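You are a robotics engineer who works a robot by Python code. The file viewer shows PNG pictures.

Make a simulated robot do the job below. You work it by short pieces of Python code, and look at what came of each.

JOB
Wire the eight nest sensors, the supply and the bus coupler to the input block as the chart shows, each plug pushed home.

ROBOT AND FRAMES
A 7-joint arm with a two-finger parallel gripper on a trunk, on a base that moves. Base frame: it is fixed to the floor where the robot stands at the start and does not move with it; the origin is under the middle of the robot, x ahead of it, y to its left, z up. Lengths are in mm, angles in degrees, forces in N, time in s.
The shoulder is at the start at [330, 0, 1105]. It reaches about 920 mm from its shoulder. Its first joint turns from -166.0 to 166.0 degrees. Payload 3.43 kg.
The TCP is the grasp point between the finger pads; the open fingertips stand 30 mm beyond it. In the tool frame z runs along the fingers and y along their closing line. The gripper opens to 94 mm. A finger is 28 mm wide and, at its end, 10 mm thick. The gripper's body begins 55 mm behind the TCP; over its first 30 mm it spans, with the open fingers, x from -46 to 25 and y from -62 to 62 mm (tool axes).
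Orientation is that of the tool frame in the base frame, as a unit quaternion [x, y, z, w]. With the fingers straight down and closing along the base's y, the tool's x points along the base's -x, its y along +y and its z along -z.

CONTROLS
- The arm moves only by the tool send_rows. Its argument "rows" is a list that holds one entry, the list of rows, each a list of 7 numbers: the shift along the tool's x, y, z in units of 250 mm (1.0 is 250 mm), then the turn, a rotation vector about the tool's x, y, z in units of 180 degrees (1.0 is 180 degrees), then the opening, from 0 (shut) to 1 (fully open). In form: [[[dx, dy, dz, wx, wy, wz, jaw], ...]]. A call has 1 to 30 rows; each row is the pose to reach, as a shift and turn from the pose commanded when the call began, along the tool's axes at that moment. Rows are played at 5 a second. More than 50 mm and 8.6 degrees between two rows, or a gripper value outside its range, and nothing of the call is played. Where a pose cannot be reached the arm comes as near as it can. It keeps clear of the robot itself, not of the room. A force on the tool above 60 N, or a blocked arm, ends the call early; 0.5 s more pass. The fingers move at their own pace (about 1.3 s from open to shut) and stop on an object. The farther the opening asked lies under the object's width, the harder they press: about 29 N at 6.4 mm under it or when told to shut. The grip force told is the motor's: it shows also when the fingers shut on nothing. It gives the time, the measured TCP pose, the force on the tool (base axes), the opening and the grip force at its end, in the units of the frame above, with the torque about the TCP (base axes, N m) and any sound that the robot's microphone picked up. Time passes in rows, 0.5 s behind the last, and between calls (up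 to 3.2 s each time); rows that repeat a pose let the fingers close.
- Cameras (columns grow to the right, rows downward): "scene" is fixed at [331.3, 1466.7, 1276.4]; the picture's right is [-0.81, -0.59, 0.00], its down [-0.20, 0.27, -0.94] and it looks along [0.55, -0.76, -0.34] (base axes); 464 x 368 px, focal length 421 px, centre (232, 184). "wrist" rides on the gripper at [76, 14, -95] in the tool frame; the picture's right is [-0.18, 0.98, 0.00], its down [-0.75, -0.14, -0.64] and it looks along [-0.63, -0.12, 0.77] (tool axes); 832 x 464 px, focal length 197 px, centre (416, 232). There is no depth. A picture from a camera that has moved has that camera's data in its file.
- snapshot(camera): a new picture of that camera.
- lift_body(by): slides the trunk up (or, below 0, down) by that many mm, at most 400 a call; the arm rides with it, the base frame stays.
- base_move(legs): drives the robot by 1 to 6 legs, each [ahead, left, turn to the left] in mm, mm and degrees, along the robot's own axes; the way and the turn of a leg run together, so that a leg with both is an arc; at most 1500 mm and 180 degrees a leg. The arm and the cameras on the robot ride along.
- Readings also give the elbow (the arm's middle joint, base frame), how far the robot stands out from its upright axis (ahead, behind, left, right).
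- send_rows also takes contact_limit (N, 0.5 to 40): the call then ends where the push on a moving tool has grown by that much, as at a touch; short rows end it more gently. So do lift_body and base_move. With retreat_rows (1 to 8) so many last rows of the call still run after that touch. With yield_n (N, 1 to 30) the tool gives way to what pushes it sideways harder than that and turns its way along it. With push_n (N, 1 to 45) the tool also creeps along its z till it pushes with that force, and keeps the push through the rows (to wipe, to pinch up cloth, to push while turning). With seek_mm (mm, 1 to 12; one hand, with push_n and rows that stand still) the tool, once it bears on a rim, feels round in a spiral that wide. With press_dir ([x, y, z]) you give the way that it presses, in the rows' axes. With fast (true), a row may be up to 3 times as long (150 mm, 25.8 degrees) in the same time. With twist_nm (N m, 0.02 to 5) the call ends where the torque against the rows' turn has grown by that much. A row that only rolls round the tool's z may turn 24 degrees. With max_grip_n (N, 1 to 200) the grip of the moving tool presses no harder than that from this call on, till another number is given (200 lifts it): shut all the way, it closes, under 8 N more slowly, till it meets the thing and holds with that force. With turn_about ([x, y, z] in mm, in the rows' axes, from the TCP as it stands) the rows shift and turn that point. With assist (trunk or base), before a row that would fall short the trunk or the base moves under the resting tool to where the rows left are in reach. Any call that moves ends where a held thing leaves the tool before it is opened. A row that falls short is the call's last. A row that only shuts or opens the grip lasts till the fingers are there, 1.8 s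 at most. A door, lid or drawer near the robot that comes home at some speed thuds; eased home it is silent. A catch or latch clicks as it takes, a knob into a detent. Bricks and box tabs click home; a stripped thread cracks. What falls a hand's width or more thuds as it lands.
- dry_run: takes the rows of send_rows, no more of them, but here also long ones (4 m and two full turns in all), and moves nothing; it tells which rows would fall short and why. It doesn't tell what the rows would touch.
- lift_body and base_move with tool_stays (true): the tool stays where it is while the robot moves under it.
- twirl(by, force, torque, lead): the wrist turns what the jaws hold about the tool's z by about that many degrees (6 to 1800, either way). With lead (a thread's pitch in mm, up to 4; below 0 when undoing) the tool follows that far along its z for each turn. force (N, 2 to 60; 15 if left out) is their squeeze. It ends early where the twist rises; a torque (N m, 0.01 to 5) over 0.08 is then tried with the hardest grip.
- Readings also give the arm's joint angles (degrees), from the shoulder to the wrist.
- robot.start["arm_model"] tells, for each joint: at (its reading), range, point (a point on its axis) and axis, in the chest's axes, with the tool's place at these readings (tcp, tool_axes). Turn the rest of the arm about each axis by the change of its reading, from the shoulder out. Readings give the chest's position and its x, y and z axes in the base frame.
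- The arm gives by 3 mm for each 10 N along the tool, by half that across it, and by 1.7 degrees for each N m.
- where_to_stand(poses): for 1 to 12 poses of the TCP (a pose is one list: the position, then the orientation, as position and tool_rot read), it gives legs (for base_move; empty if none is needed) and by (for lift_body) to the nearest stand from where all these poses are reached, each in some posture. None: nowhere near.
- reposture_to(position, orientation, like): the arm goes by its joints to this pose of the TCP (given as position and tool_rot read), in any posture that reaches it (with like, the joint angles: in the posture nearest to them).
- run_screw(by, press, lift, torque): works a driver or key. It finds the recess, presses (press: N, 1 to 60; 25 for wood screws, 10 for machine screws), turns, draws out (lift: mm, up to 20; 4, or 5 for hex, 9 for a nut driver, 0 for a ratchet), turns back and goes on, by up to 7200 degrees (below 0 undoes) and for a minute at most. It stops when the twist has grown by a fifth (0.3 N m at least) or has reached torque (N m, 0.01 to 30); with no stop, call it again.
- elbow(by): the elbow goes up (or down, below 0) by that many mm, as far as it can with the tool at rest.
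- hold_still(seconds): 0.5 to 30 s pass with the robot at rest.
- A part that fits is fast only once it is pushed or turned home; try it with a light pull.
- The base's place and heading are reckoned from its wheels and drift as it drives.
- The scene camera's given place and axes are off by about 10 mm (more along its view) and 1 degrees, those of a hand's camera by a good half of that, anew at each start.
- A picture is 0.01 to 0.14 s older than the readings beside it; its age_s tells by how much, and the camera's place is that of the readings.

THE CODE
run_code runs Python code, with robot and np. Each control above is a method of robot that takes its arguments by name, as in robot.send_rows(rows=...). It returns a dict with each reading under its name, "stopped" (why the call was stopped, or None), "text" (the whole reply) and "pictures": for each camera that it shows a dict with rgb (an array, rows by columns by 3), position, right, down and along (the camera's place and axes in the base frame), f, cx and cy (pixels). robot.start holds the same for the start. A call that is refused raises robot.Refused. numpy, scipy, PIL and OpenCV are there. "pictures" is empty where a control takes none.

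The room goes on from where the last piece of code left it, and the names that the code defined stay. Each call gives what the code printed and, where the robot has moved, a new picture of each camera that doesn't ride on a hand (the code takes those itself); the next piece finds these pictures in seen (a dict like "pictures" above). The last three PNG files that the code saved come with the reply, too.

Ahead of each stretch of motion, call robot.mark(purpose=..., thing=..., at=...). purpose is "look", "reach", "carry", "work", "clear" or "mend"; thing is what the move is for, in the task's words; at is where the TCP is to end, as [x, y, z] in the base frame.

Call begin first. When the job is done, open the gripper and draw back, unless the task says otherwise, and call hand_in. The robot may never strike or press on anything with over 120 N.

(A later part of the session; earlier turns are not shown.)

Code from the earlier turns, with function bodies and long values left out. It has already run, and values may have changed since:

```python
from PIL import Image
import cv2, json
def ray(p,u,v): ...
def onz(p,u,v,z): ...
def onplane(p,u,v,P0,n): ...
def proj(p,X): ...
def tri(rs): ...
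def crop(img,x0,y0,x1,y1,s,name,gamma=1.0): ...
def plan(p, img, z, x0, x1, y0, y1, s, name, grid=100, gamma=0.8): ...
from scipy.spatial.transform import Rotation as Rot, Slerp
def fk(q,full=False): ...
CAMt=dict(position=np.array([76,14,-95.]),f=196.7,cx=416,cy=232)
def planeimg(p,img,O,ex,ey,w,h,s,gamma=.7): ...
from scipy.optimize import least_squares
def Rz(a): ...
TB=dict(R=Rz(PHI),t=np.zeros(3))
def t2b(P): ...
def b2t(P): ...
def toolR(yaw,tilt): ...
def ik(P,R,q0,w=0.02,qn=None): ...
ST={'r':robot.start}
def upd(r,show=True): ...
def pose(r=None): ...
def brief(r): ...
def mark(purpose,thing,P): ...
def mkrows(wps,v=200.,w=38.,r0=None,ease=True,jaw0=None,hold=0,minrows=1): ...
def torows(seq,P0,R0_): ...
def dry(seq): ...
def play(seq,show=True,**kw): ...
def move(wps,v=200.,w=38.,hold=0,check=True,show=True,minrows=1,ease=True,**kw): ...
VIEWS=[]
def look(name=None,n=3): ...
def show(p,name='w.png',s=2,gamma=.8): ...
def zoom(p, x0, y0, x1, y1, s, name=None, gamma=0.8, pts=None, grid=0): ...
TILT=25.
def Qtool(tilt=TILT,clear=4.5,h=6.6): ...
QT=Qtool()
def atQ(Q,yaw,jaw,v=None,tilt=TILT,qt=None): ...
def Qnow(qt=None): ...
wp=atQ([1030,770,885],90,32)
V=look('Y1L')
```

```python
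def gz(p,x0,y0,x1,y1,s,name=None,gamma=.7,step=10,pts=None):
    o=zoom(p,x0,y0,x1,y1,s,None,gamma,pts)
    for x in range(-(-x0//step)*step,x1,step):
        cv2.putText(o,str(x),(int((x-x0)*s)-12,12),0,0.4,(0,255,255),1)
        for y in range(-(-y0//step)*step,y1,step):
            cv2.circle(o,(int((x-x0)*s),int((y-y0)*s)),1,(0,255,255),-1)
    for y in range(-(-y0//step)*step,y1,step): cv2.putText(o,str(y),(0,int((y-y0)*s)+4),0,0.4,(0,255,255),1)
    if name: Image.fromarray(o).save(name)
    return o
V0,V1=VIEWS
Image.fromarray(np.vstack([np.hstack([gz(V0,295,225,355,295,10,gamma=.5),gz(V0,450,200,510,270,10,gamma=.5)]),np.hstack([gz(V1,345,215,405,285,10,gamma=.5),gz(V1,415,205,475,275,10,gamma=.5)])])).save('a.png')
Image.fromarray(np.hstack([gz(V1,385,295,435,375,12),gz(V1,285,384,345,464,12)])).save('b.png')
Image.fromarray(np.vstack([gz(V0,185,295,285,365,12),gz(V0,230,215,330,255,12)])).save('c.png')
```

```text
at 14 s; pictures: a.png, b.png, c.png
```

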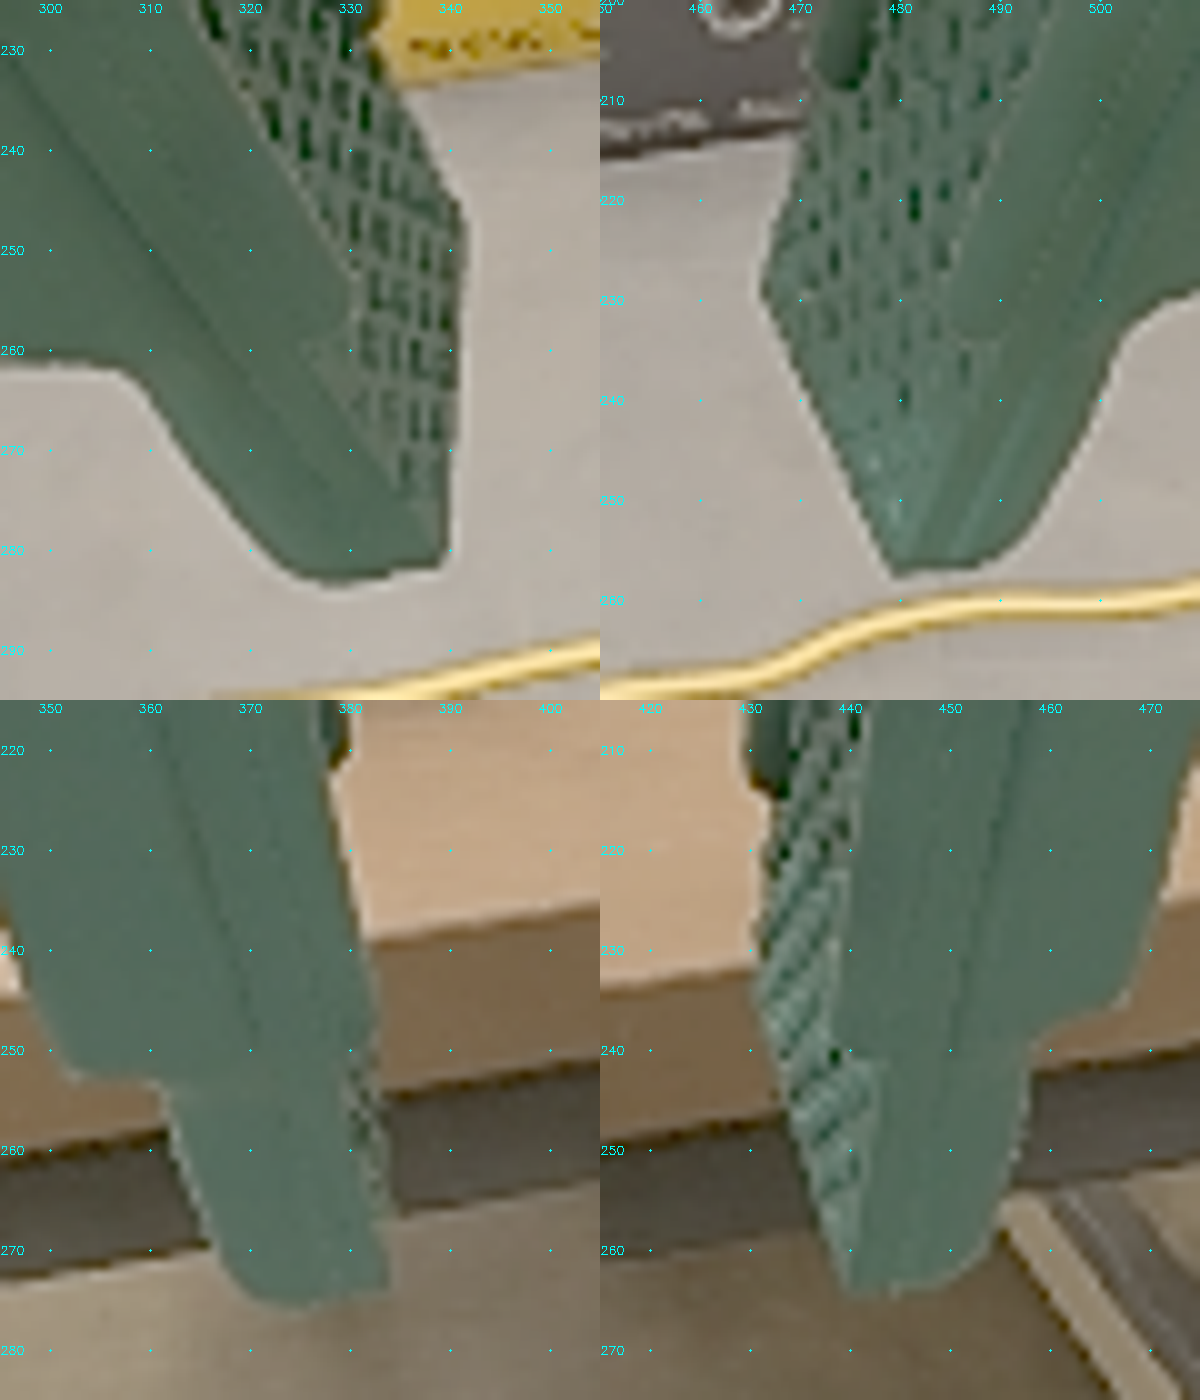

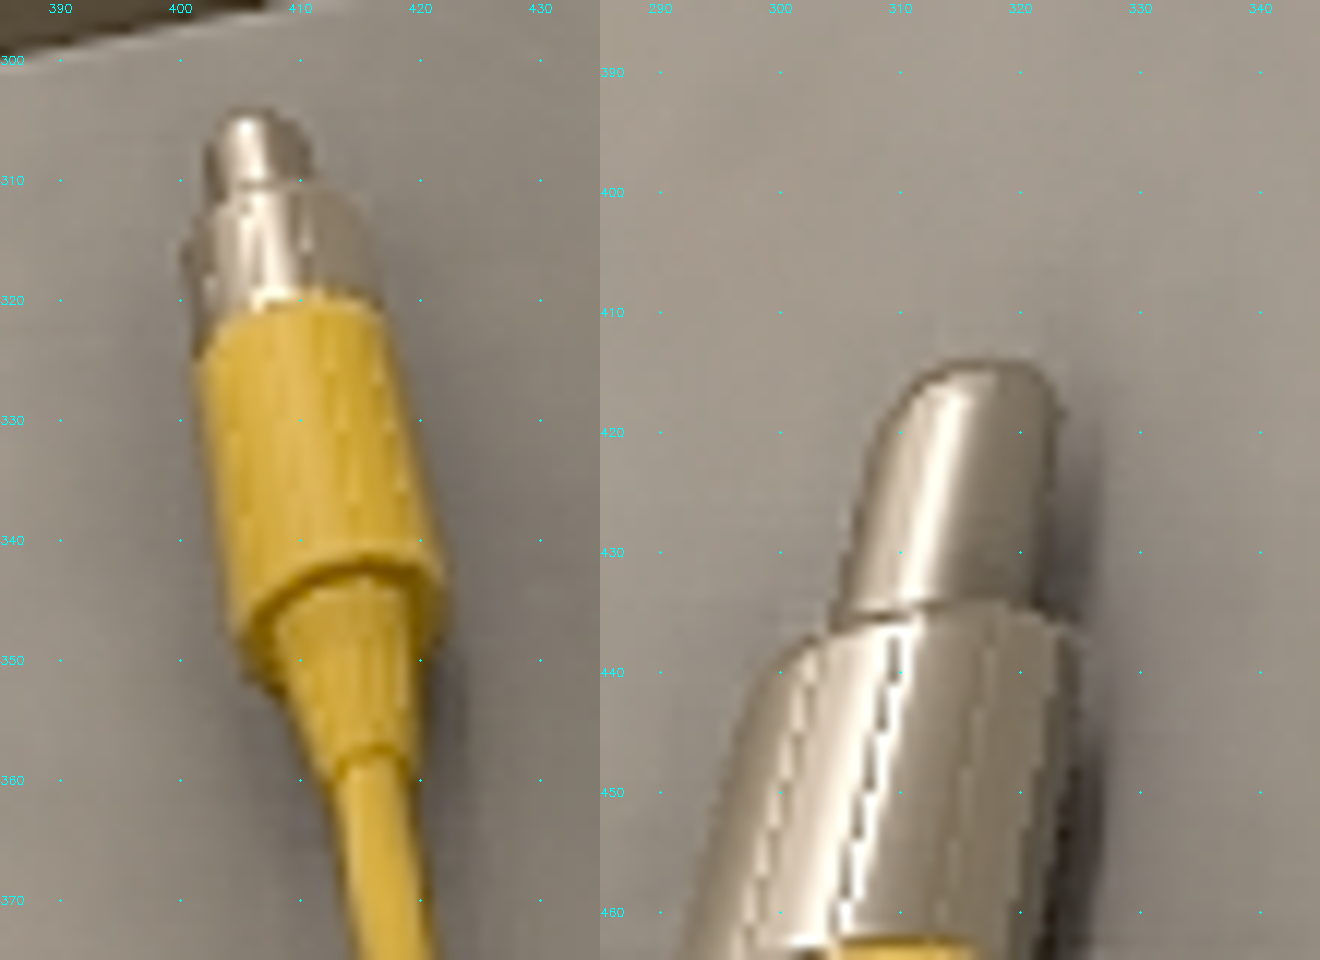

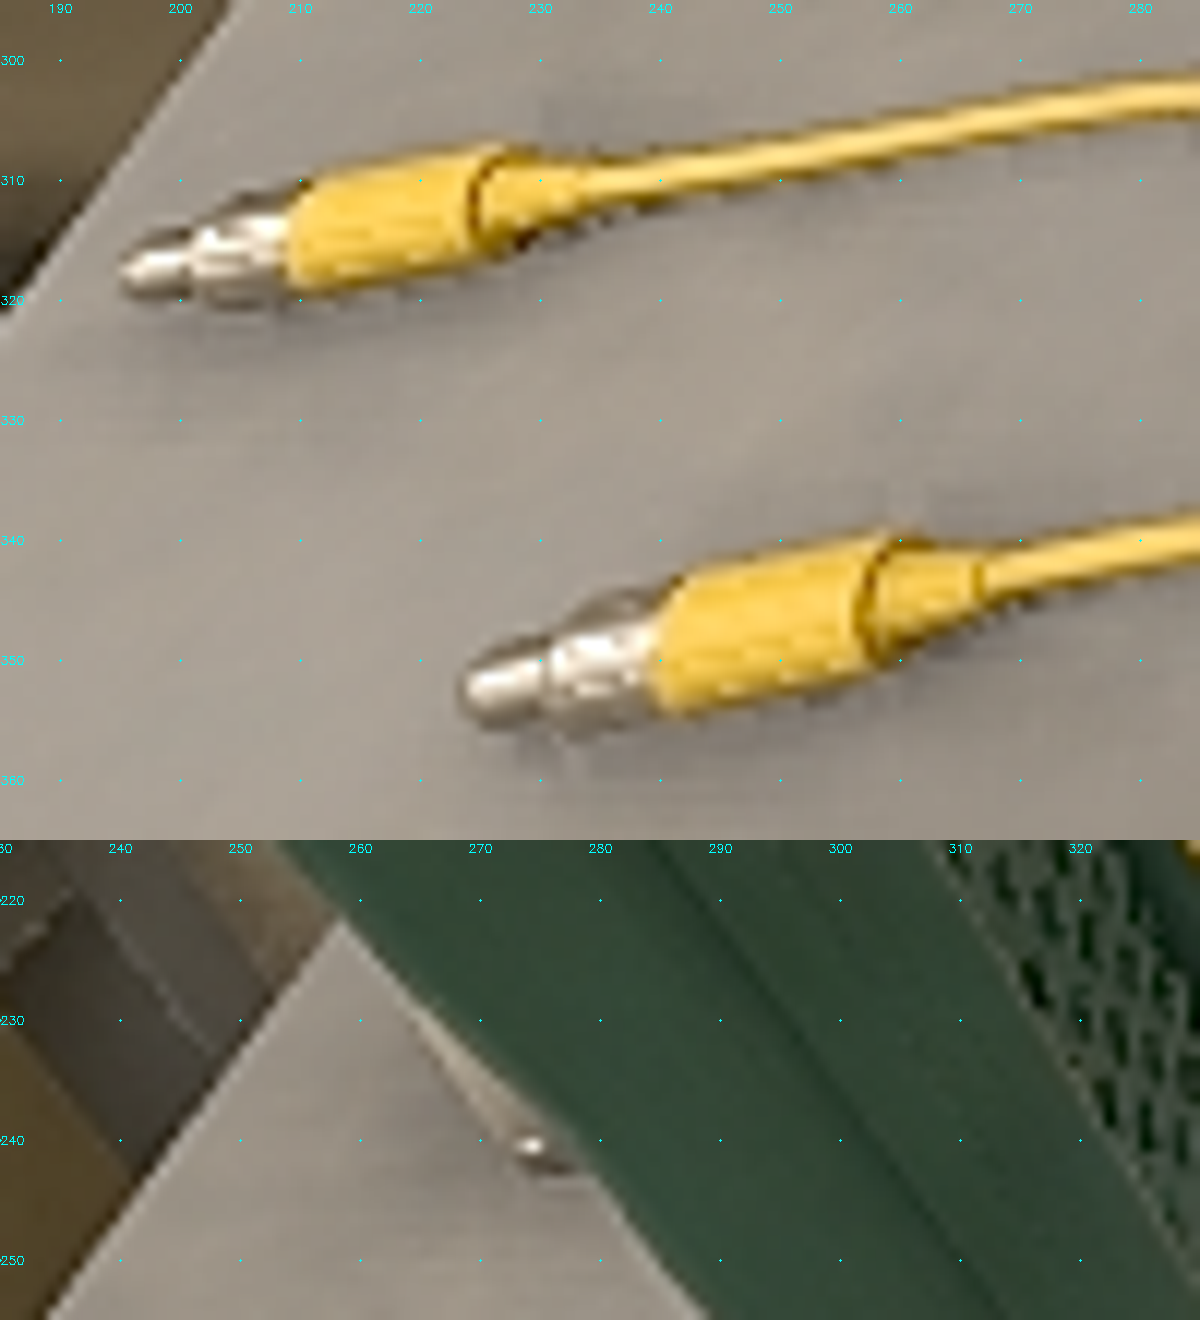

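```python
C0R=np.stack([CAMt['right'],CAMt['down'],CAMt['along']],1);U_,_,Vt_=np.linalg.svd(C0R);C0R=U_@Vt_;C0P=CAMt['position'].copy()
for v_ in VIEWS:
    print(v_['R'].T@(v_['position']-v_['P']), np.degrees(Rot.from_matrix(C0R.T@v_['R'].T@np.stack([v_['right'],v_['down'],v_['along']],1)).as_rotvec()))
Image.fromarray(np.vstack([np.hstack([gz(V1,240,130,280,165,14,gamma=.5),gz(V1,312,125,352,160,14,gamma=.5)]),np.hstack([gz(V1,468,110,508,145,14,gamma=.5),gz(V1,524,105,564,140,14,gamma=.5)])])).save('a.png')
gz(V1,595,290,832,464,6,'b.png');
```

```text
[ 75.51292032  13.6000576  -93.0861821 ] [0.06244688 0.00085903 0.13907808]
[ 76.85381782  14.78223079 -93.52323957] [ 0.034893    0.09307537 -0.05291746]
at 14 s; pictures: a.png, b.png
```

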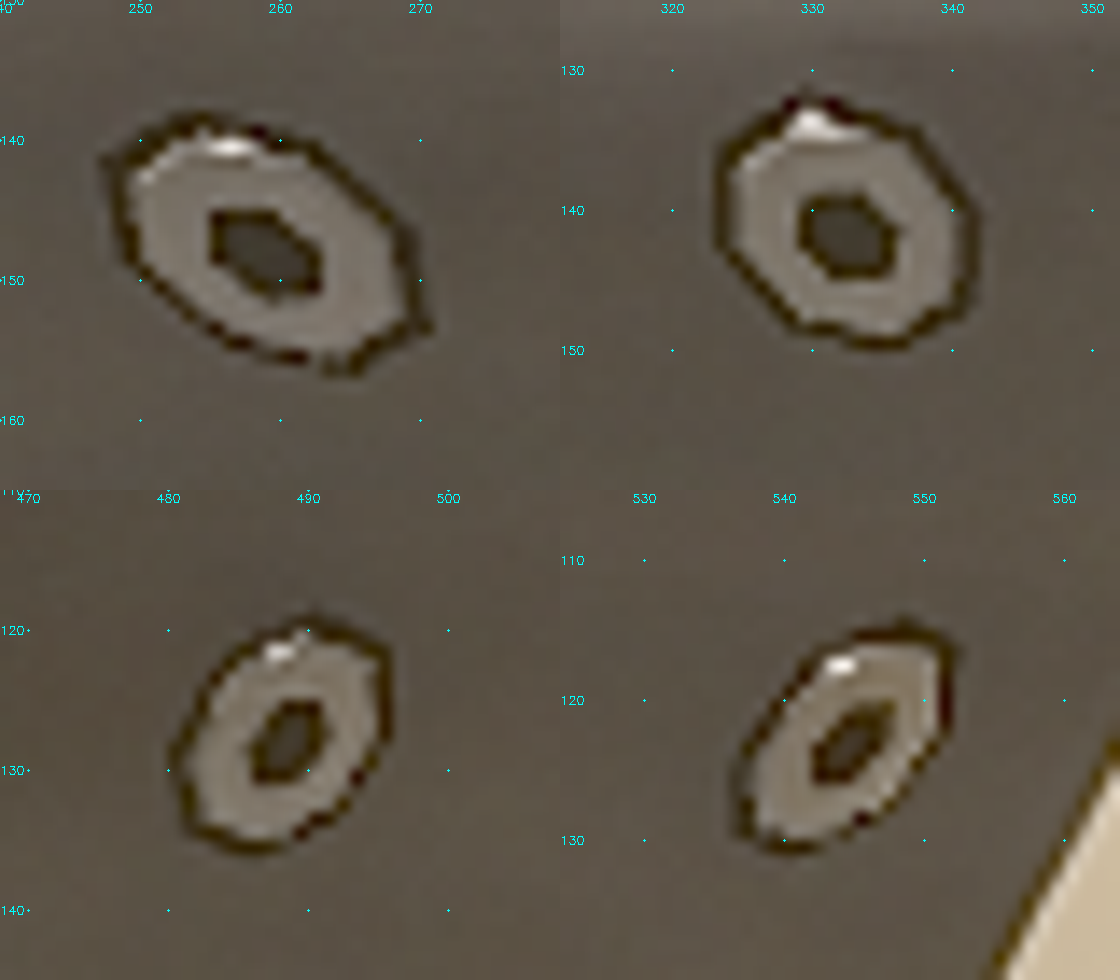

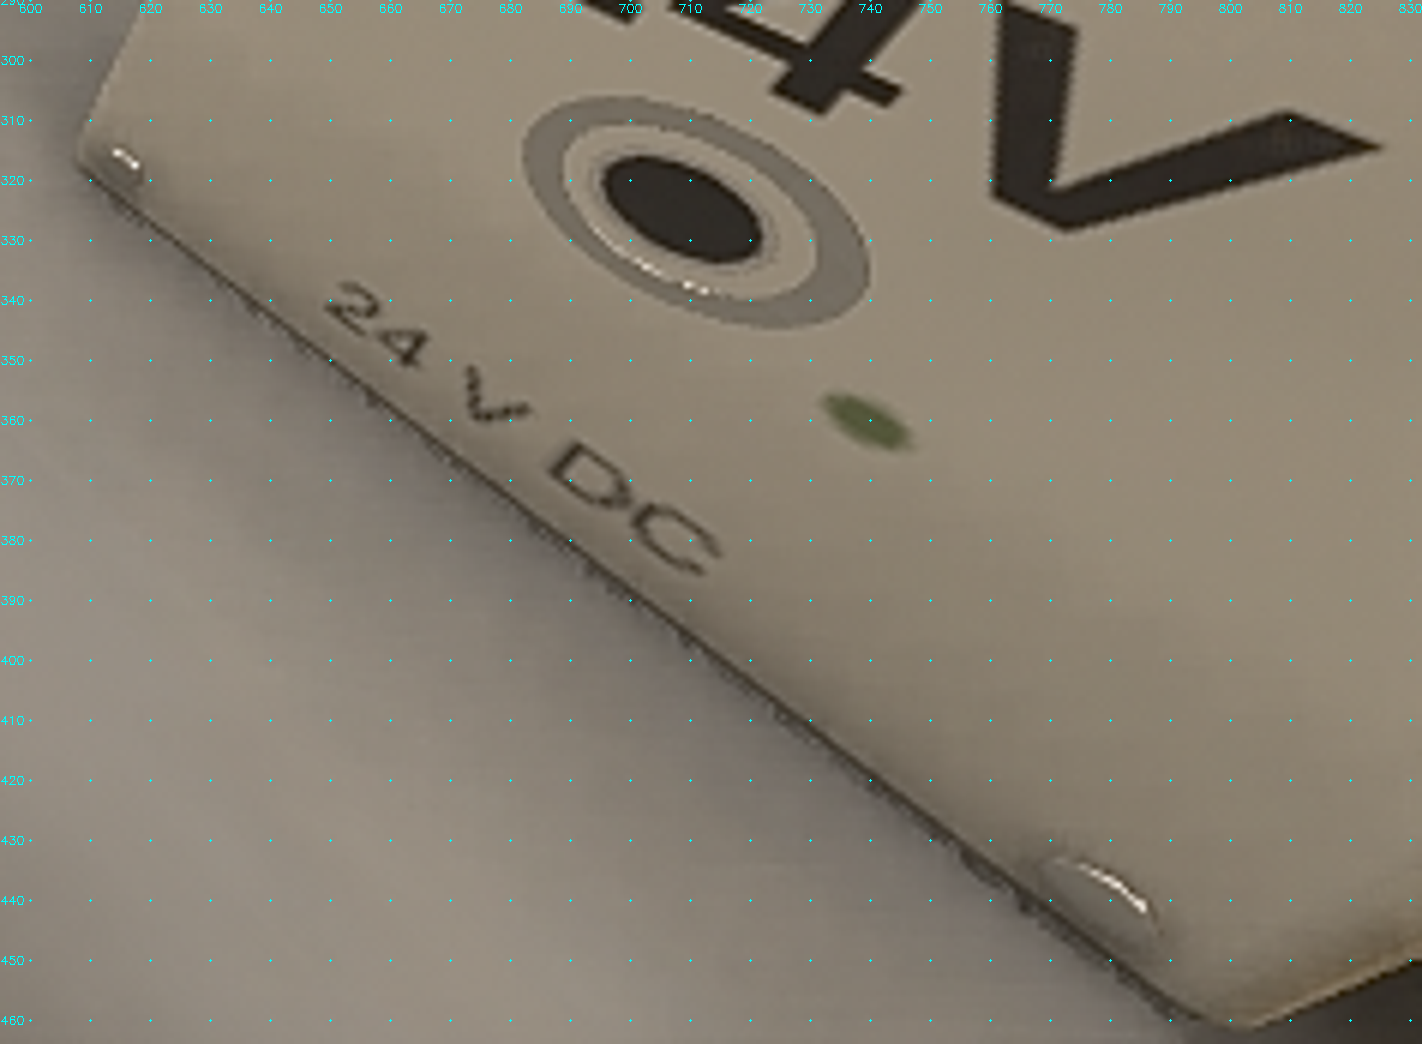

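```python
C0P=np.array([76,14,-94.6])
def camR(p): return np.stack([p['right'],p['down'],p['along']],1)
def toolpose(p):
    b=p['base'];Rc=TB['R'].T@np.stack([b['right'],b['down'],b['along']],1);U_,_,Vt_=np.linalg.svd(Rc);Rc=U_@Vt_
    R=Rc@C0R.T;return b2t(b['position'])-R@C0P,R
CAL=np.zeros(6)
def mount(cal=None):
    cal=CAL if cal is None else cal
    return C0P+cal[:3],Rot.from_rotvec(np.radians(cal[3:6])).as_matrix()@C0R
def pr_tool(X,cal=None):
    cp,cr=mount(cal);Y=(np.asarray(X,float)-cp)@cr
    return np.stack([416-196.7*Y[...,0]/Y[...,2],232-196.7*Y[...,1]/Y[...,2]],-1)   # upright px
def pr(p,X,cal=None):
    P,R=toolpose(p);return pr_tool((np.asarray(X,float)-P)@R,cal)
def uray(p,u,v):
    P,R=toolpose(p);cp,cr=mount();d=R@cr@np.array([(416-u)/196.7,(232-v)/196.7,1]);return P+R@cp,d/np.linalg.norm(d)
def uonz(p,u,v,z):
    o,d=uray(p,u,v);return o+d*(z-o[2])/d[2]
def uonu(p,u,v,x):
    o,d=uray(p,u,v);return o+d*(x-o[0])/d[0]
def recal(p):
    P,R=toolpose(p);cp,cr=mount();p['position']=P+R@cp;M=R@cr
    p['right'],p['down'],p['along']=M[:,0],M[:,1],M[:,2];return p
FING=[(93.9,1,1,(339.5,281.6)),(93.9,1,-1,(341.8,247.5)),(93.9,-1,1,(479.2,257.7)),(93.9,-1,-1,(466,228.6)),(32.5,1,1,(384,274)),(32.5,-1,1,(439.2,264.4)),(32.5,-1,-1,(430.3,234.2))]
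BOLT=[(258.9,148.1),(332.5,141.8),(488.5,127.9),(544.8,123.1)]
OBS={'Y1Lrear':[(1,413.7,347.3),(0,227,311.7)],'Y1Lboot':[(1,415.8,359.3),(0,233.5,310.7)],'supscrew':[(1,615.8,317.3),(0,274.8,241)]}
def ba(verbose=True):
    names=list(OBS)
    X0=[tri([uray(VIEWS[i],u,v) for i,u,v in OBS[n]])[0] for n in names]
    def f(x):
        cal=x[:6];dl,hw,tz,bx,bz,b1,b2=x[6:13];res=[cal[:3]/6,cal[3:]/0.6,[(dl-1)/2,(hw-14)/.4,(tz-30)/.3,(bx-25)/5]]
        for w_,sy,sx,uv in FING: res.append((pr_tool([sx*hw,sy*(w_/2+dl),tz],cal)-uv)/.5)
        res.append(((pr_tool([[bx,b2,bz],[bx,b1,bz],[bx,-b1,bz],[bx,-b2,bz]],cal)-np.array(BOLT))/.3).ravel())
        for k,n in enumerate(names):
            for i,u,v in OBS[n]: res.append((pr(VIEWS[i],x[13+3*k:16+3*k],cal)-(u,v))/.6)
        return np.concatenate(res)
    s=least_squares(f,np.r_[CAL,1,14,30,25,-65,22,42,np.ravel(X0)])
    sd=np.sqrt(np.diag(np.linalg.inv(s.jac.T@s.jac)))
    if verbose:
        print('cal',s.x[:6].round(2),sd[:6].round(2));print('fing',s.x[6:13].round(2));print('res',s.fun[10:].round(1))
    return s.x[:6],{n:s.x[13+3*k:16+3*k] for k,n in enumerate(names)}
CAL,PT=ba();print({k:v.round(1) for k,v in PT.items()})
```

```text
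cal [ 3.95 -2.96  4.53  0.09  0.16  0.58] [0.75 0.43 0.73 0.09 0.25 0.15]
fing [  2.31  13.89  30.13  22.62 -64.27  23.05  41.96]
res [-1.4  0.7 -2.1  0.7  1.6 -0.7  0.6  0.1  3.3 -0.4 -0.9  0.3 -1.9  0.2
 -0.9 -0.4  0.9 -0.7  1.2  0.7 -1.1  0.6 -0.4 -0.7  1.3  0.2 -0.5 -0.7
  1.5  0.1  0.2 -0.1 -0.2  0.6]
{'Y1Lrear': array([1024.4,  731.3,  809.7]), 'Y1Lboot': array([1024.4,  722. ,  809.4]), 'supscrew': array([1192.5,  717.5,  811.6])}
at 14 s; pictures: none, as the robot has not moved
```

```python
for v_ in VIEWS: recal(v_)
def colmask(p,col):
    im=p['img'];R_,G_,B_=im[...,0],im[...,1],im[...,2]
    if col=='y': m=(np.minimum(R_,G_*1.25)-B_)/(R_+20);m=(m-0.27)/0.28
    elif col=='g': m=(G_-R_)/(G_+20);m=(m+0.05)/0.4
    else: m=(R_-G_)/(R_+20);m=(m-0.12)/0.42
    return np.clip(m,0,1)[::-1,::-1]
GEO=dict(r=7.3,rn=7.0,rt=4.3,lt=12.,ln=11.,lb=32.,lo=42.,r1=5.,r2=3.3,rc=2.4)
def rings(Q,a,segs,n=28):
    a=a/np.linalg.norm(a);e1=np.cross(a,[0,0.01,1.]);e1/=np.linalg.norm(e1);e2=np.cross(a,e1);t=np.linspace(0,2*np.pi,n,endpoint=False)
    c=np.outer(np.cos(t),e1)+np.outer(np.sin(t),e2)
    return [Q+a*s+c*r for s,r in segs]
def dirv(yaw,pitch=0):
    y,p_=np.radians(yaw),np.radians(pitch);return np.array([np.cos(y)*np.cos(p_),np.sin(y)*np.cos(p_),np.sin(p_)])
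def plugparts(g):
    return [[(-g['ln'],g['r']),(-g['lb'],g['r'])],[(-g['lb'],g['r1']),(-g['lo'],g['r2'])],[(-g['lo'],g['rc']),(-g['lo']-25,g['rc'])]]
def softhull(pts,XY,soft=.6):
    h=cv2.convexHull(pts.astype(np.float32),returnPoints=False)[:,0];h=pts[h]
    e=np.roll(h,-1,0)-h;n=np.stack([e[:,1],-e[:,0]],1);n/=np.linalg.norm(n,axis=1)[:,None]+1e-9
    if ((h.mean(0)-h[0])@n[0])>0:n=-n
    d=(XY@n.T-(h*n).sum(1)).max(1)
    return d
def plugsd(p,Q,a,XY,g):
    return np.min([softhull(pr(p,np.vstack(rings(Q,a,s))),XY) for s in plugparts(g)],0)
def roi(p,Q,a,g,pad=5):
    pts=pr(p,np.vstack(rings(Q,a,[(0,g['r']),(-g['lo']-4,g['r'])])))
    x0,y0=np.maximum(pts.min(0)-pad,0).astype(int);x1,y1=np.minimum(pts.max(0)+pad,[831,463]).astype(int)
    X,Y=np.meshgrid(np.arange(x0,x1+1),np.arange(y0,y1+1));XY=np.stack([X.ravel(),Y.ravel()],1)
    return XY[softhull(pts,XY+.5)<pad]
def plugres(p,m,XY,Q,a,g,soft=.5):
    return 1/(1+np.exp(np.clip(plugsd(p,Q,a,XY+.5,g)/soft,-30,30)))-m[XY[:,1],XY[:,0]]
def drawplug(p,Q,a,name=None,s=8,pad=14,g=None,gamma=.75):
    g=g or GEO
    rs=rings(Q,a,[(g['lt'],g['rt']*.8),(0,g['rn']),(-g['ln'],g['r']),(-g['lb'],g['r']),(-g['lo'],g['r2'])],48)
    pp=[pr(p,r_) for r_ in rs];al=np.vstack(pp)
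    x0,y0=np.maximum(al.min(0)-pad,0).astype(int);x1,y1=np.minimum(al.max(0)+pad,[832,464]).astype(int)
    o=zoom(p,x0,y0,x1,y1,s,None,gamma)
    for q in pp:
        for x,y in ((q-[x0,y0])*s).astype(int): cv2.circle(o,(int(x),int(y)),1,(0,255,255),-1)
    if name: Image.fromarray(o).save(name)
    return o
def side(ims,name):
    H=max(i.shape[0] for i in ims);Image.fromarray(np.hstack([np.pad(i,((0,H-i.shape[0]),(0,4),(0,0))) for i in ims])).save(name)
ZP=809.5
items=[(V1,[1024.4,763.5],90),(V0,[1024.4,763.5],90),(V0,list(uonz(V0,431,442,ZP)[:2]),90),(V0,list(uonz(V0,232,351,ZP)[:2]),90),(V0,list(uonz(V0,409,331,ZP)[:2]),90)]
ms=[colmask(i[0],'y') for i in items]
x=np.r_[7.3,32,42,5,3.3,2.4,np.ravel([[*i[1],i[2]] for i in items])]
def unp(x): return dict(GEO,r=x[0],lb=x[1],lo=x[2],r1=x[3],r2=x[4],rc=x[5])
for it,soft in enumerate([1.2,.6,.5]):
    XYs=[roi(i[0],np.r_[x[6+3*k:8+3*k],ZP],dirv(x[8+3*k]),unp(x)) for k,i in enumerate(items)]
    s=least_squares(lambda x:np.concatenate([plugres(i[0],ms[k],XYs[k],np.r_[x[6+3*k:8+3*k],ZP],dirv(x[8+3*k]),unp(x),soft) for k,i in enumerate(items)]),x,diff_step=None,x_scale=1.,max_nfev=15);x=s.x
print(x[:6].round(2));print(x[6:].reshape(-1,3).round(1))
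side([drawplug(i[0],np.r_[x[6+3*k:8+3*k],ZP],dirv(x[8+3*k]),g=unp(x),s=9) for k,i in enumerate(items) if k in(0,2)],'a.png')
```

```text
[ 7.59 31.64 43.25  5.98  3.13  2.78]
[[1024.5  763.    89.9]
 [1025.4  764.7   88.9]
 [ 823.1  451.6   91.4]
 [ 959.   691.6   90.5]
 [ 936.1  454.2   89.4]]
at 14 s; pictures: a.png
```

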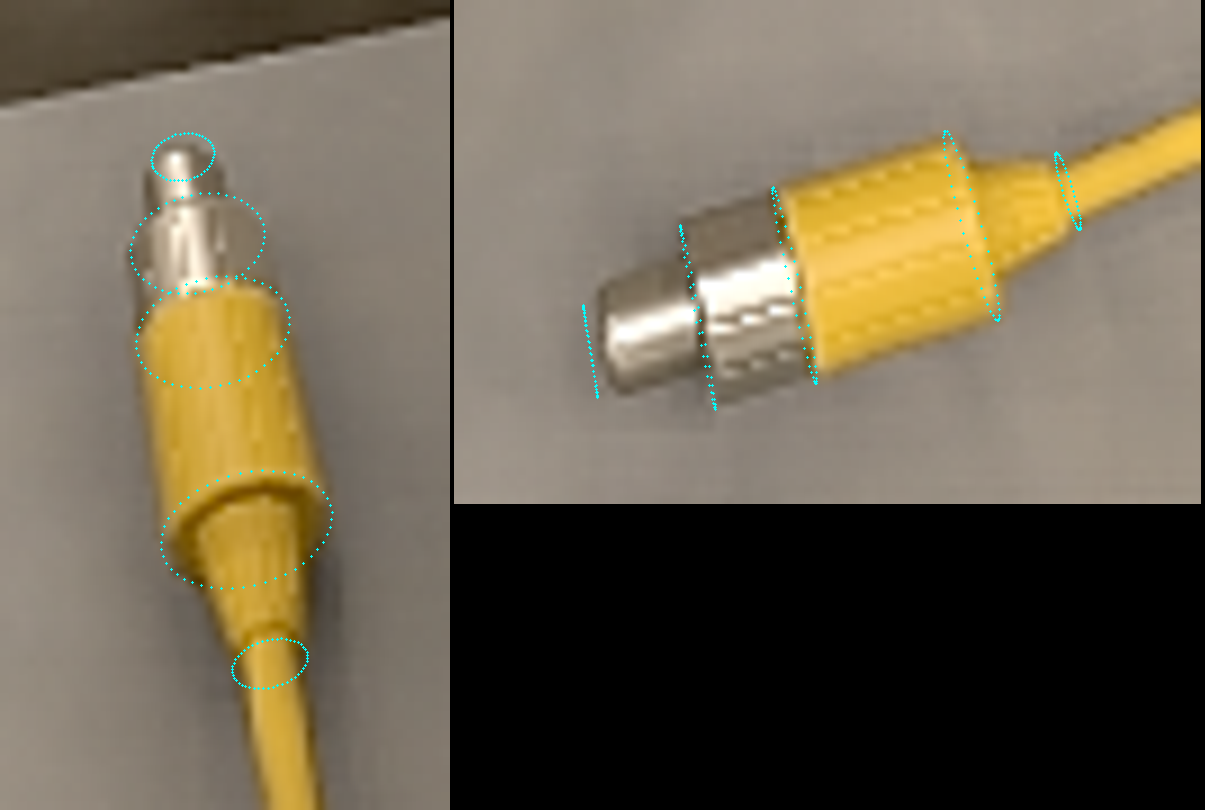

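```python
GEO.update(r=7.15,rn=6.9,lb=31.2,ln=11.,lo=42.,r1=5.5,r2=3.0,rc=2.4,lt=10.7)
def plugres(p,m,XY,Q,a,g,soft=.5):
    return 1/(1+np.exp(np.clip((plugsd(p,Q,a,XY+.5,g)-.45)/soft,-30,30)))-m[XY[:,1],XY[:,0]]
def fitplug(p,Q,yaw,col='y',z=None,free=False,pitch=0.,softs=(2.,1.,.5)):
    m=colmask(p,col);z=ZP if z is None else z
    x=np.r_[Q[0],Q[1],yaw,z,pitch]
    for soft in softs:
        XY=roi(p,np.r_[x[:2],x[3]],dirv(x[2],x[4]),GEO,pad=4+3*soft)
        def f(y):
            y=y if free else np.r_[y,x[3:]]
            return plugres(p,m,XY,np.r_[y[:2],y[3]],dirv(y[2],y[4]),GEO,soft)
        s=least_squares(f,x if free else x[:3],max_nfev=20);x[:len(s.x)]=s.x
    print('plug',np.r_[x[:2],x[3]].round(1),'yaw %.1f pitch %.1f rms %.3f'%(x[2],x[4],np.sqrt(np.mean(s.fun**2))))
    return np.r_[x[:2],x[3]],x[2],x[4]
def pose(r=None):
    r=r or ST['r']
    return b2t(r['position']), TB['R'].T@Rot.from_quat(r['tool_rot']).as_matrix()
# the commanded pose is tracked exactly from call to call; a camera picture gives the measured one
Q,yaw,_=fitplug(V1,[1024.5,763],90)
print(toolpose(V1)[0],pose()[0])
def setpose(p):
    P,R=toolpose(p);ST['r']=dict(ST['r'],position=t2b(P),tool_rot=Rot.from_matrix(TB['R']@R).as_quat())
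_look=look
def look(name=None,n=3):
    p=recal(_look(name,n));setpose(p);return p
setpose(V1)
wp=atQ([Q[0],Q[1],817],yaw,30)
mark('reach','sensor cable plug for N1',atQ(Q,yaw,30)[0])
r=move([wp],v=100)
V=look('Y1Lb');print(Qnow())
Q2,yaw2,_=fitplug(V,Q,yaw)
side([drawplug(V,Q2,dirv(yaw2),pad=40,s=6)],'a.png');show(V)
```

```text
plug [1024.5  762.7  809.5] yaw 90.0 pitch 0.0 rms 0.073
[1030.87228035  740.74006373  909.80964296] [1031.85411657  741.06306217  911.2       ]
t 15.6 TCP [1022.9  732.9  844.5] F [-1.   0.1  0.4] M [-0.01 -0.01  0.02] w 30.1 ff 0.1 q [-81, 57, 74, 64, -30, -79, -71] stop: None {"joints allow a turn about the tool's z of": [260.0, -120.0]}
[1023.86821498  762.09099599  818.34211155]
plug [1024.   761.   809.5] yaw 89.8 pitch 0.0 rms 0.089
at 16 s; pictures: scene, a.png, w.png
```

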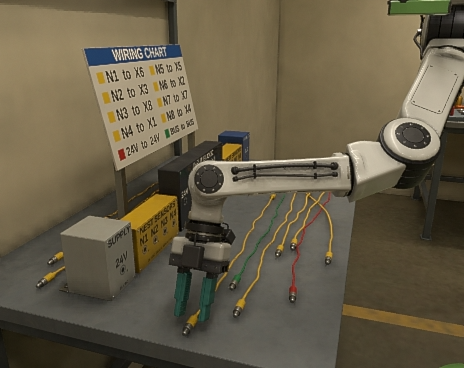

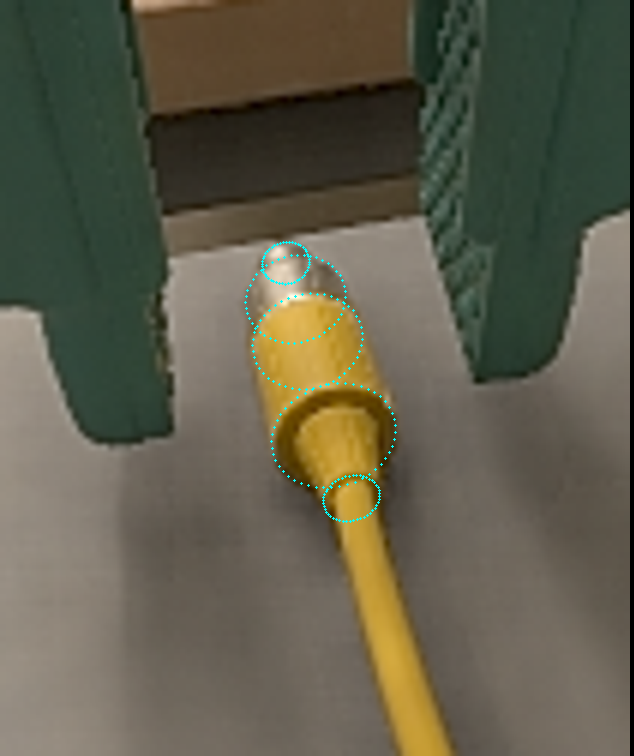

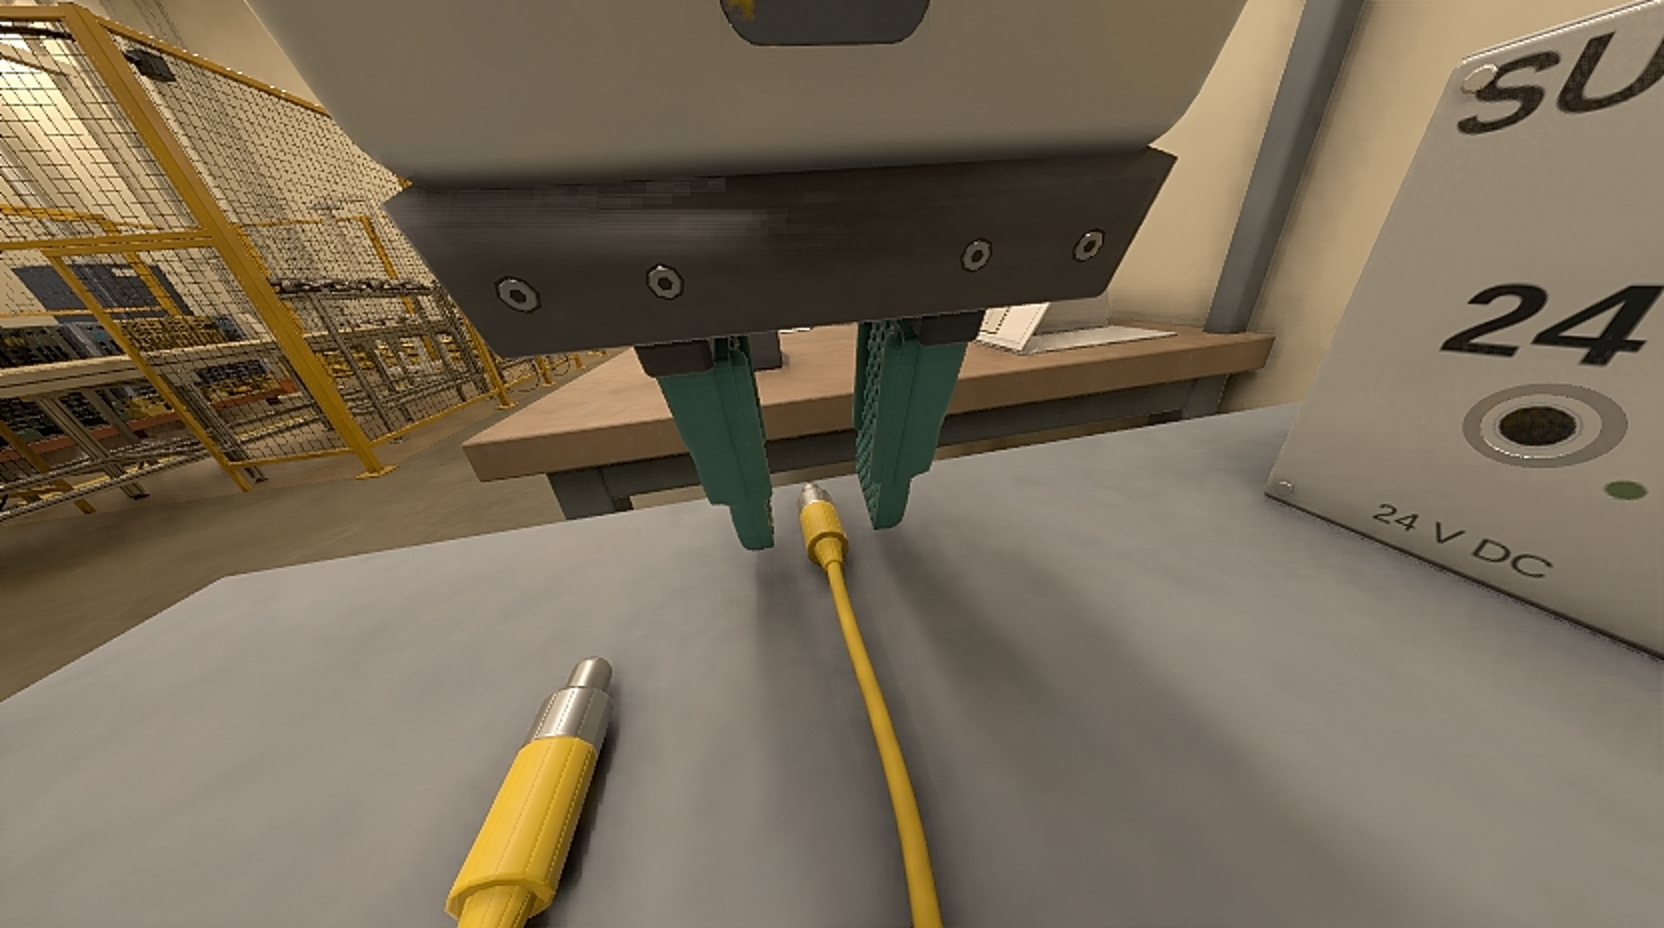

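```python
V2=V
def meas(r=None):
    r=r or ST['r']
    return b2t(r['position']), TB['R'].T@Rot.from_quat(r['tool_rot']).as_matrix()
def pose(r=None): return ST['cmd']
def brief(r):
    P,R=meas(r)
    extra={k:v for k,v in r.items() if k not in('pictures','text','time_s','position','tool_rot','force','ft_torque','width','finger_force','joint angles','elbow','trunk travel left (down, up)','robot x, y, heading','stands out','chest position','chest axes','stopped') and not k.startswith('joints allow')}
    print('t',r['time_s'],'Q',(P+R@QT).round(1),'F',(np.array(r['force'])@TB['R']).round(1),'M',(np.array(r['ft_torque'])@TB['R']).round(2),'w',r['width'],'ff',r['finger_force'],'q',np.round(r['joint angles']).astype(int).tolist(),'stop:',r['stopped'],extra if extra else '')
def play(seq,show=True,**kw):
    k=int(np.ceil(len(seq)/30));m=int(np.ceil(len(seq)/k))
    for i in range(0,len(seq),m):
        P0,R0_=pose()
        r=upd(robot.send_rows(rows=[torows(seq[i:i+m],P0,R0_)],**kw),show)
        last=seq[i:i+m][-1];ST['jaw']=last[2]
        Pm,Rm=meas(r)
        if r['stopped'] or 'push_n' in kw or 'yield_n' in kw or np.linalg.norm(Pm-last[0])>8:
            ST['cmd']=(Pm,Rm);ST['reinit']=True
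            if not r['stopped'] and 'push_n' not in kw: print('OFF by',(Pm-last[0]).round(1))
        else: ST['cmd']=(last[0],last[1])
        if r['stopped']: break
    return r
def look(name=None,n=3):
    p=recal(_look(name,n));p['cmd']=ST['cmd'];p['meas']=meas();Pc,Rc=toolpose(p)
    print('view',p['id'],'cam-cmd',(Pc-p['cmd'][0]).round(1),np.degrees(Rot.from_matrix(Rc@p['cmd'][1].T).as_rotvec()).round(2),'read-cmd',(p['meas'][0]-p['cmd'][0]).round(1))
    return p
ST['cmd']=wp[:2]
r=move([atQ([1024.5,762.3,805],90,30)],v=8,contact_limit=3.)
print(r['text'])
V=look('touch')
```

```text
t 17.7 Q [1024.1  763.6  806. ] F [ 0.2 -0.7  1.2] M [-0.03 -0.   -0.03] w 30.0 ff 0.1 q [-80, 56, 74, 62, -29, -78, -71] stop: None 
time_s: 17.7
position: [752.5, 1010.3, 832.4]
tool_rot: [0.787, -0.578, -0.176, -0.128]
force: [0.4, -0.6, 1.2]
ft_torque: [-0.03, -0.01, -0.03]
width: 30.0
finger_force: 0.1
joint angles: [-80.4, 55.8, 74.1, 62.2, -29.2, -77.5, -71.0]
elbow: [510.3, 744.7, 1089.0]
joints allow a turn about the tool's z of: [260.0, -120.0]
trunk travel left (down, up): [-482.0, 128.0]
robot x, y, heading: [202.7, 328.9, 17.7]
stands out: [780.0, 450.0, 509.0, 341.0]
chest position: [520.7, 426.4, 1288.5]
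chest axes: [[0.9515, 0.3078, -0.0001], [-0.3078, 0.9515, -0.0001], [0.0001, 0.0002, 1.0]]
view 3 cam-cmd [0.6 0.1 0.6] [ 0.04  0.12 -0.19] read-cmd [-0.5  1.3  0.9]
at 18 s; pictures: scene
```

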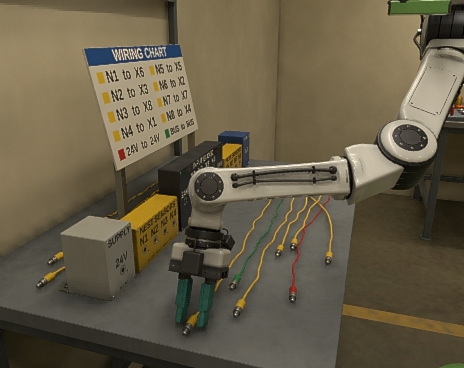

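```python
V3=V
for v_ in (V1,V2,V3):
    for z in(806,808,809.5): fitplug(v_,[1024.5,763+(809.5-z)],90,z=z)
Q3,y3,_=fitplug(V3,[1024.5,764],90,z=807)
side([drawplug(V3,Q3,dirv(y3),pad=45,s=8)],'a.png')
print([robot.snapshot(camera='wrist')['pictures']['wrist']['position'] for i in range(2)])
```

```text
plug [1024.5  765.3  806. ] yaw 90.0 pitch 0.0 rms 0.083
plug [1024.5  763.8  808. ] yaw 89.9 pitch 0.0 rms 0.075
plug [1024.5  762.7  809.5] yaw 90.0 pitch 0.0 rms 0.073
plug [1024.4  765.8  806. ] yaw 89.9 pitch 0.0 rms 0.094
plug [1024.2  763.   808. ] yaw 89.9 pitch 0.0 rms 0.085
plug [1024.   761.   809.5] yaw 89.8 pitch 0.0 rms 0.089
plug [1024.9  764.6  806. ] yaw 89.9 pitch 0.0 rms 0.101
plug [1024.7  761.4  808. ] yaw 89.8 pitch 0.0 rms 0.104
plug [1024.5  759.   809.5] yaw 89.8 pitch 0.0 rms 0.117
plug [1024.8  762.9  807. ] yaw 89.9 pitch 0.0 rms 0.100
[array([773.4, 901.5, 885.7]), array([773.4, 901.5, 885.7])]
at 18 s; pictures: a.png
```

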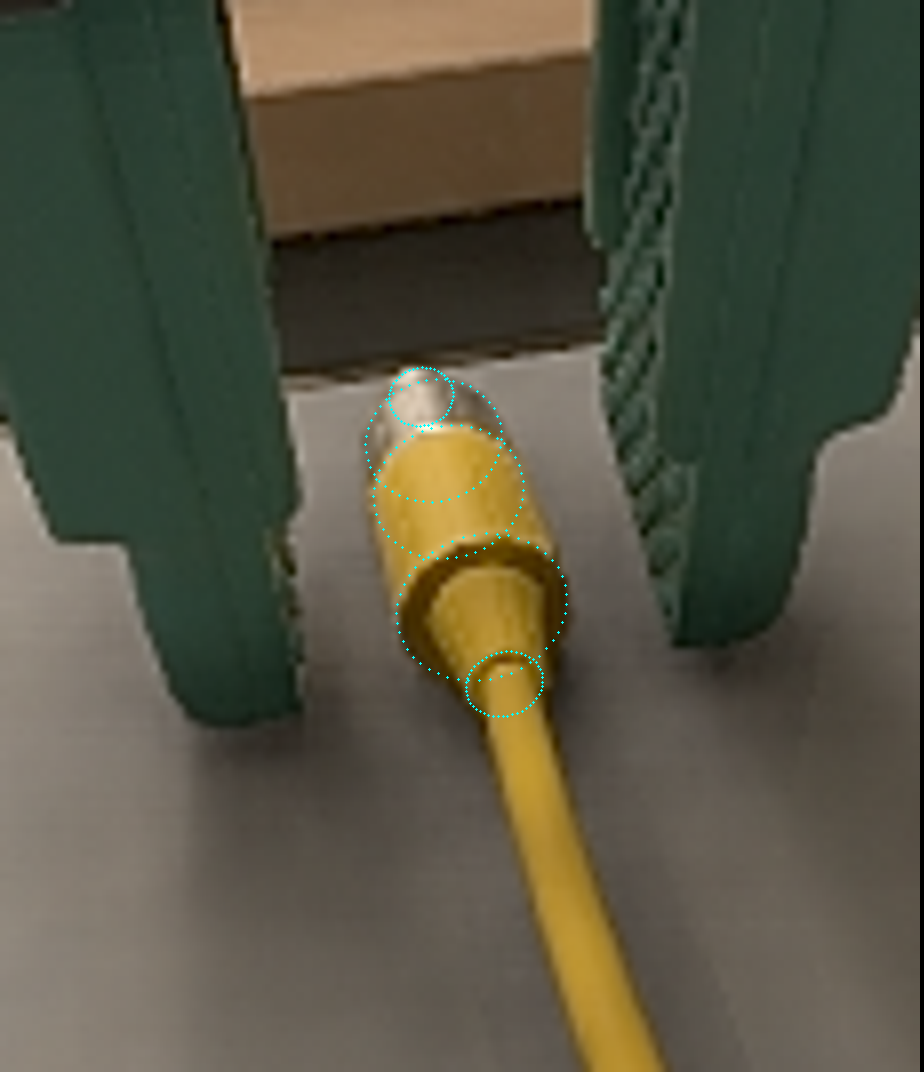

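```python
ZP=806.
P,R,_=atQ([1024.3,764.8,805.3],90,30)
r=play([(P,R,30),(P,R,0),(P,R,0)])
V=look('grip');
Q4,y4,_=fitplug(V,[1024.5,765],90)
side([drawplug(V,Q4,dirv(y4),pad=45,s=8)],'a.png')
```

```text
t 18.8 Q [1024.5  764.1  806.1] F [-0.6 -0.8  1. ] M [-0.03 -0.01 -0.02] w 13.3 ff 29.7 q [-80, 56, 74, 62, -29, -77, -71] stop: None {'mean force': [0.19, -0.9, 1.11]}
view 4 cam-cmd [-0.4 -0.3  0.7] [ 0.12  0.08 -0.27] read-cmd [ 0.  -0.7  0.8]
plug [1025.5  765.9  806. ] yaw 86.8 pitch 0.0 rms 0.153
at 19 s; pictures: scene, a.png
```

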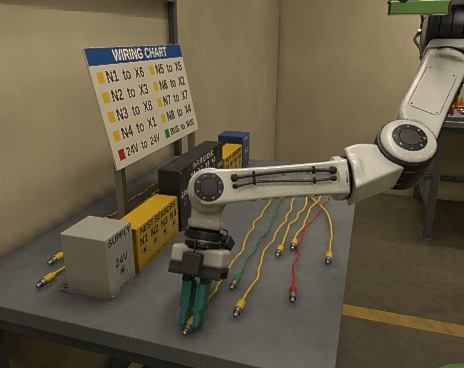

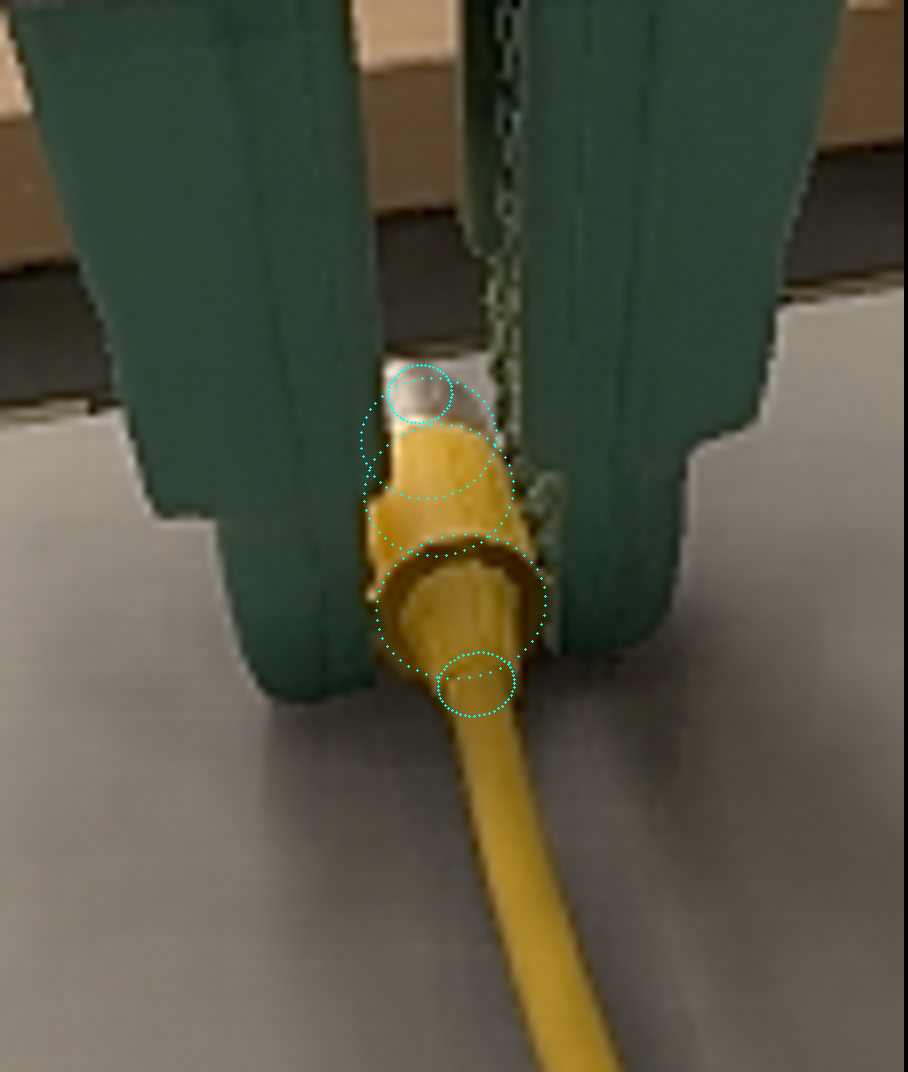

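```python
V4=V
gz(V0,320,160,490,240,9,'a.png',gamma=.7)
gz(V0,520,130,670,210,10,'b.png',gamma=.7)
gz(V2,625,170,832,340,6,'c.png');
```

```text
at 19 s; pictures: a.png, b.png, c.png
```

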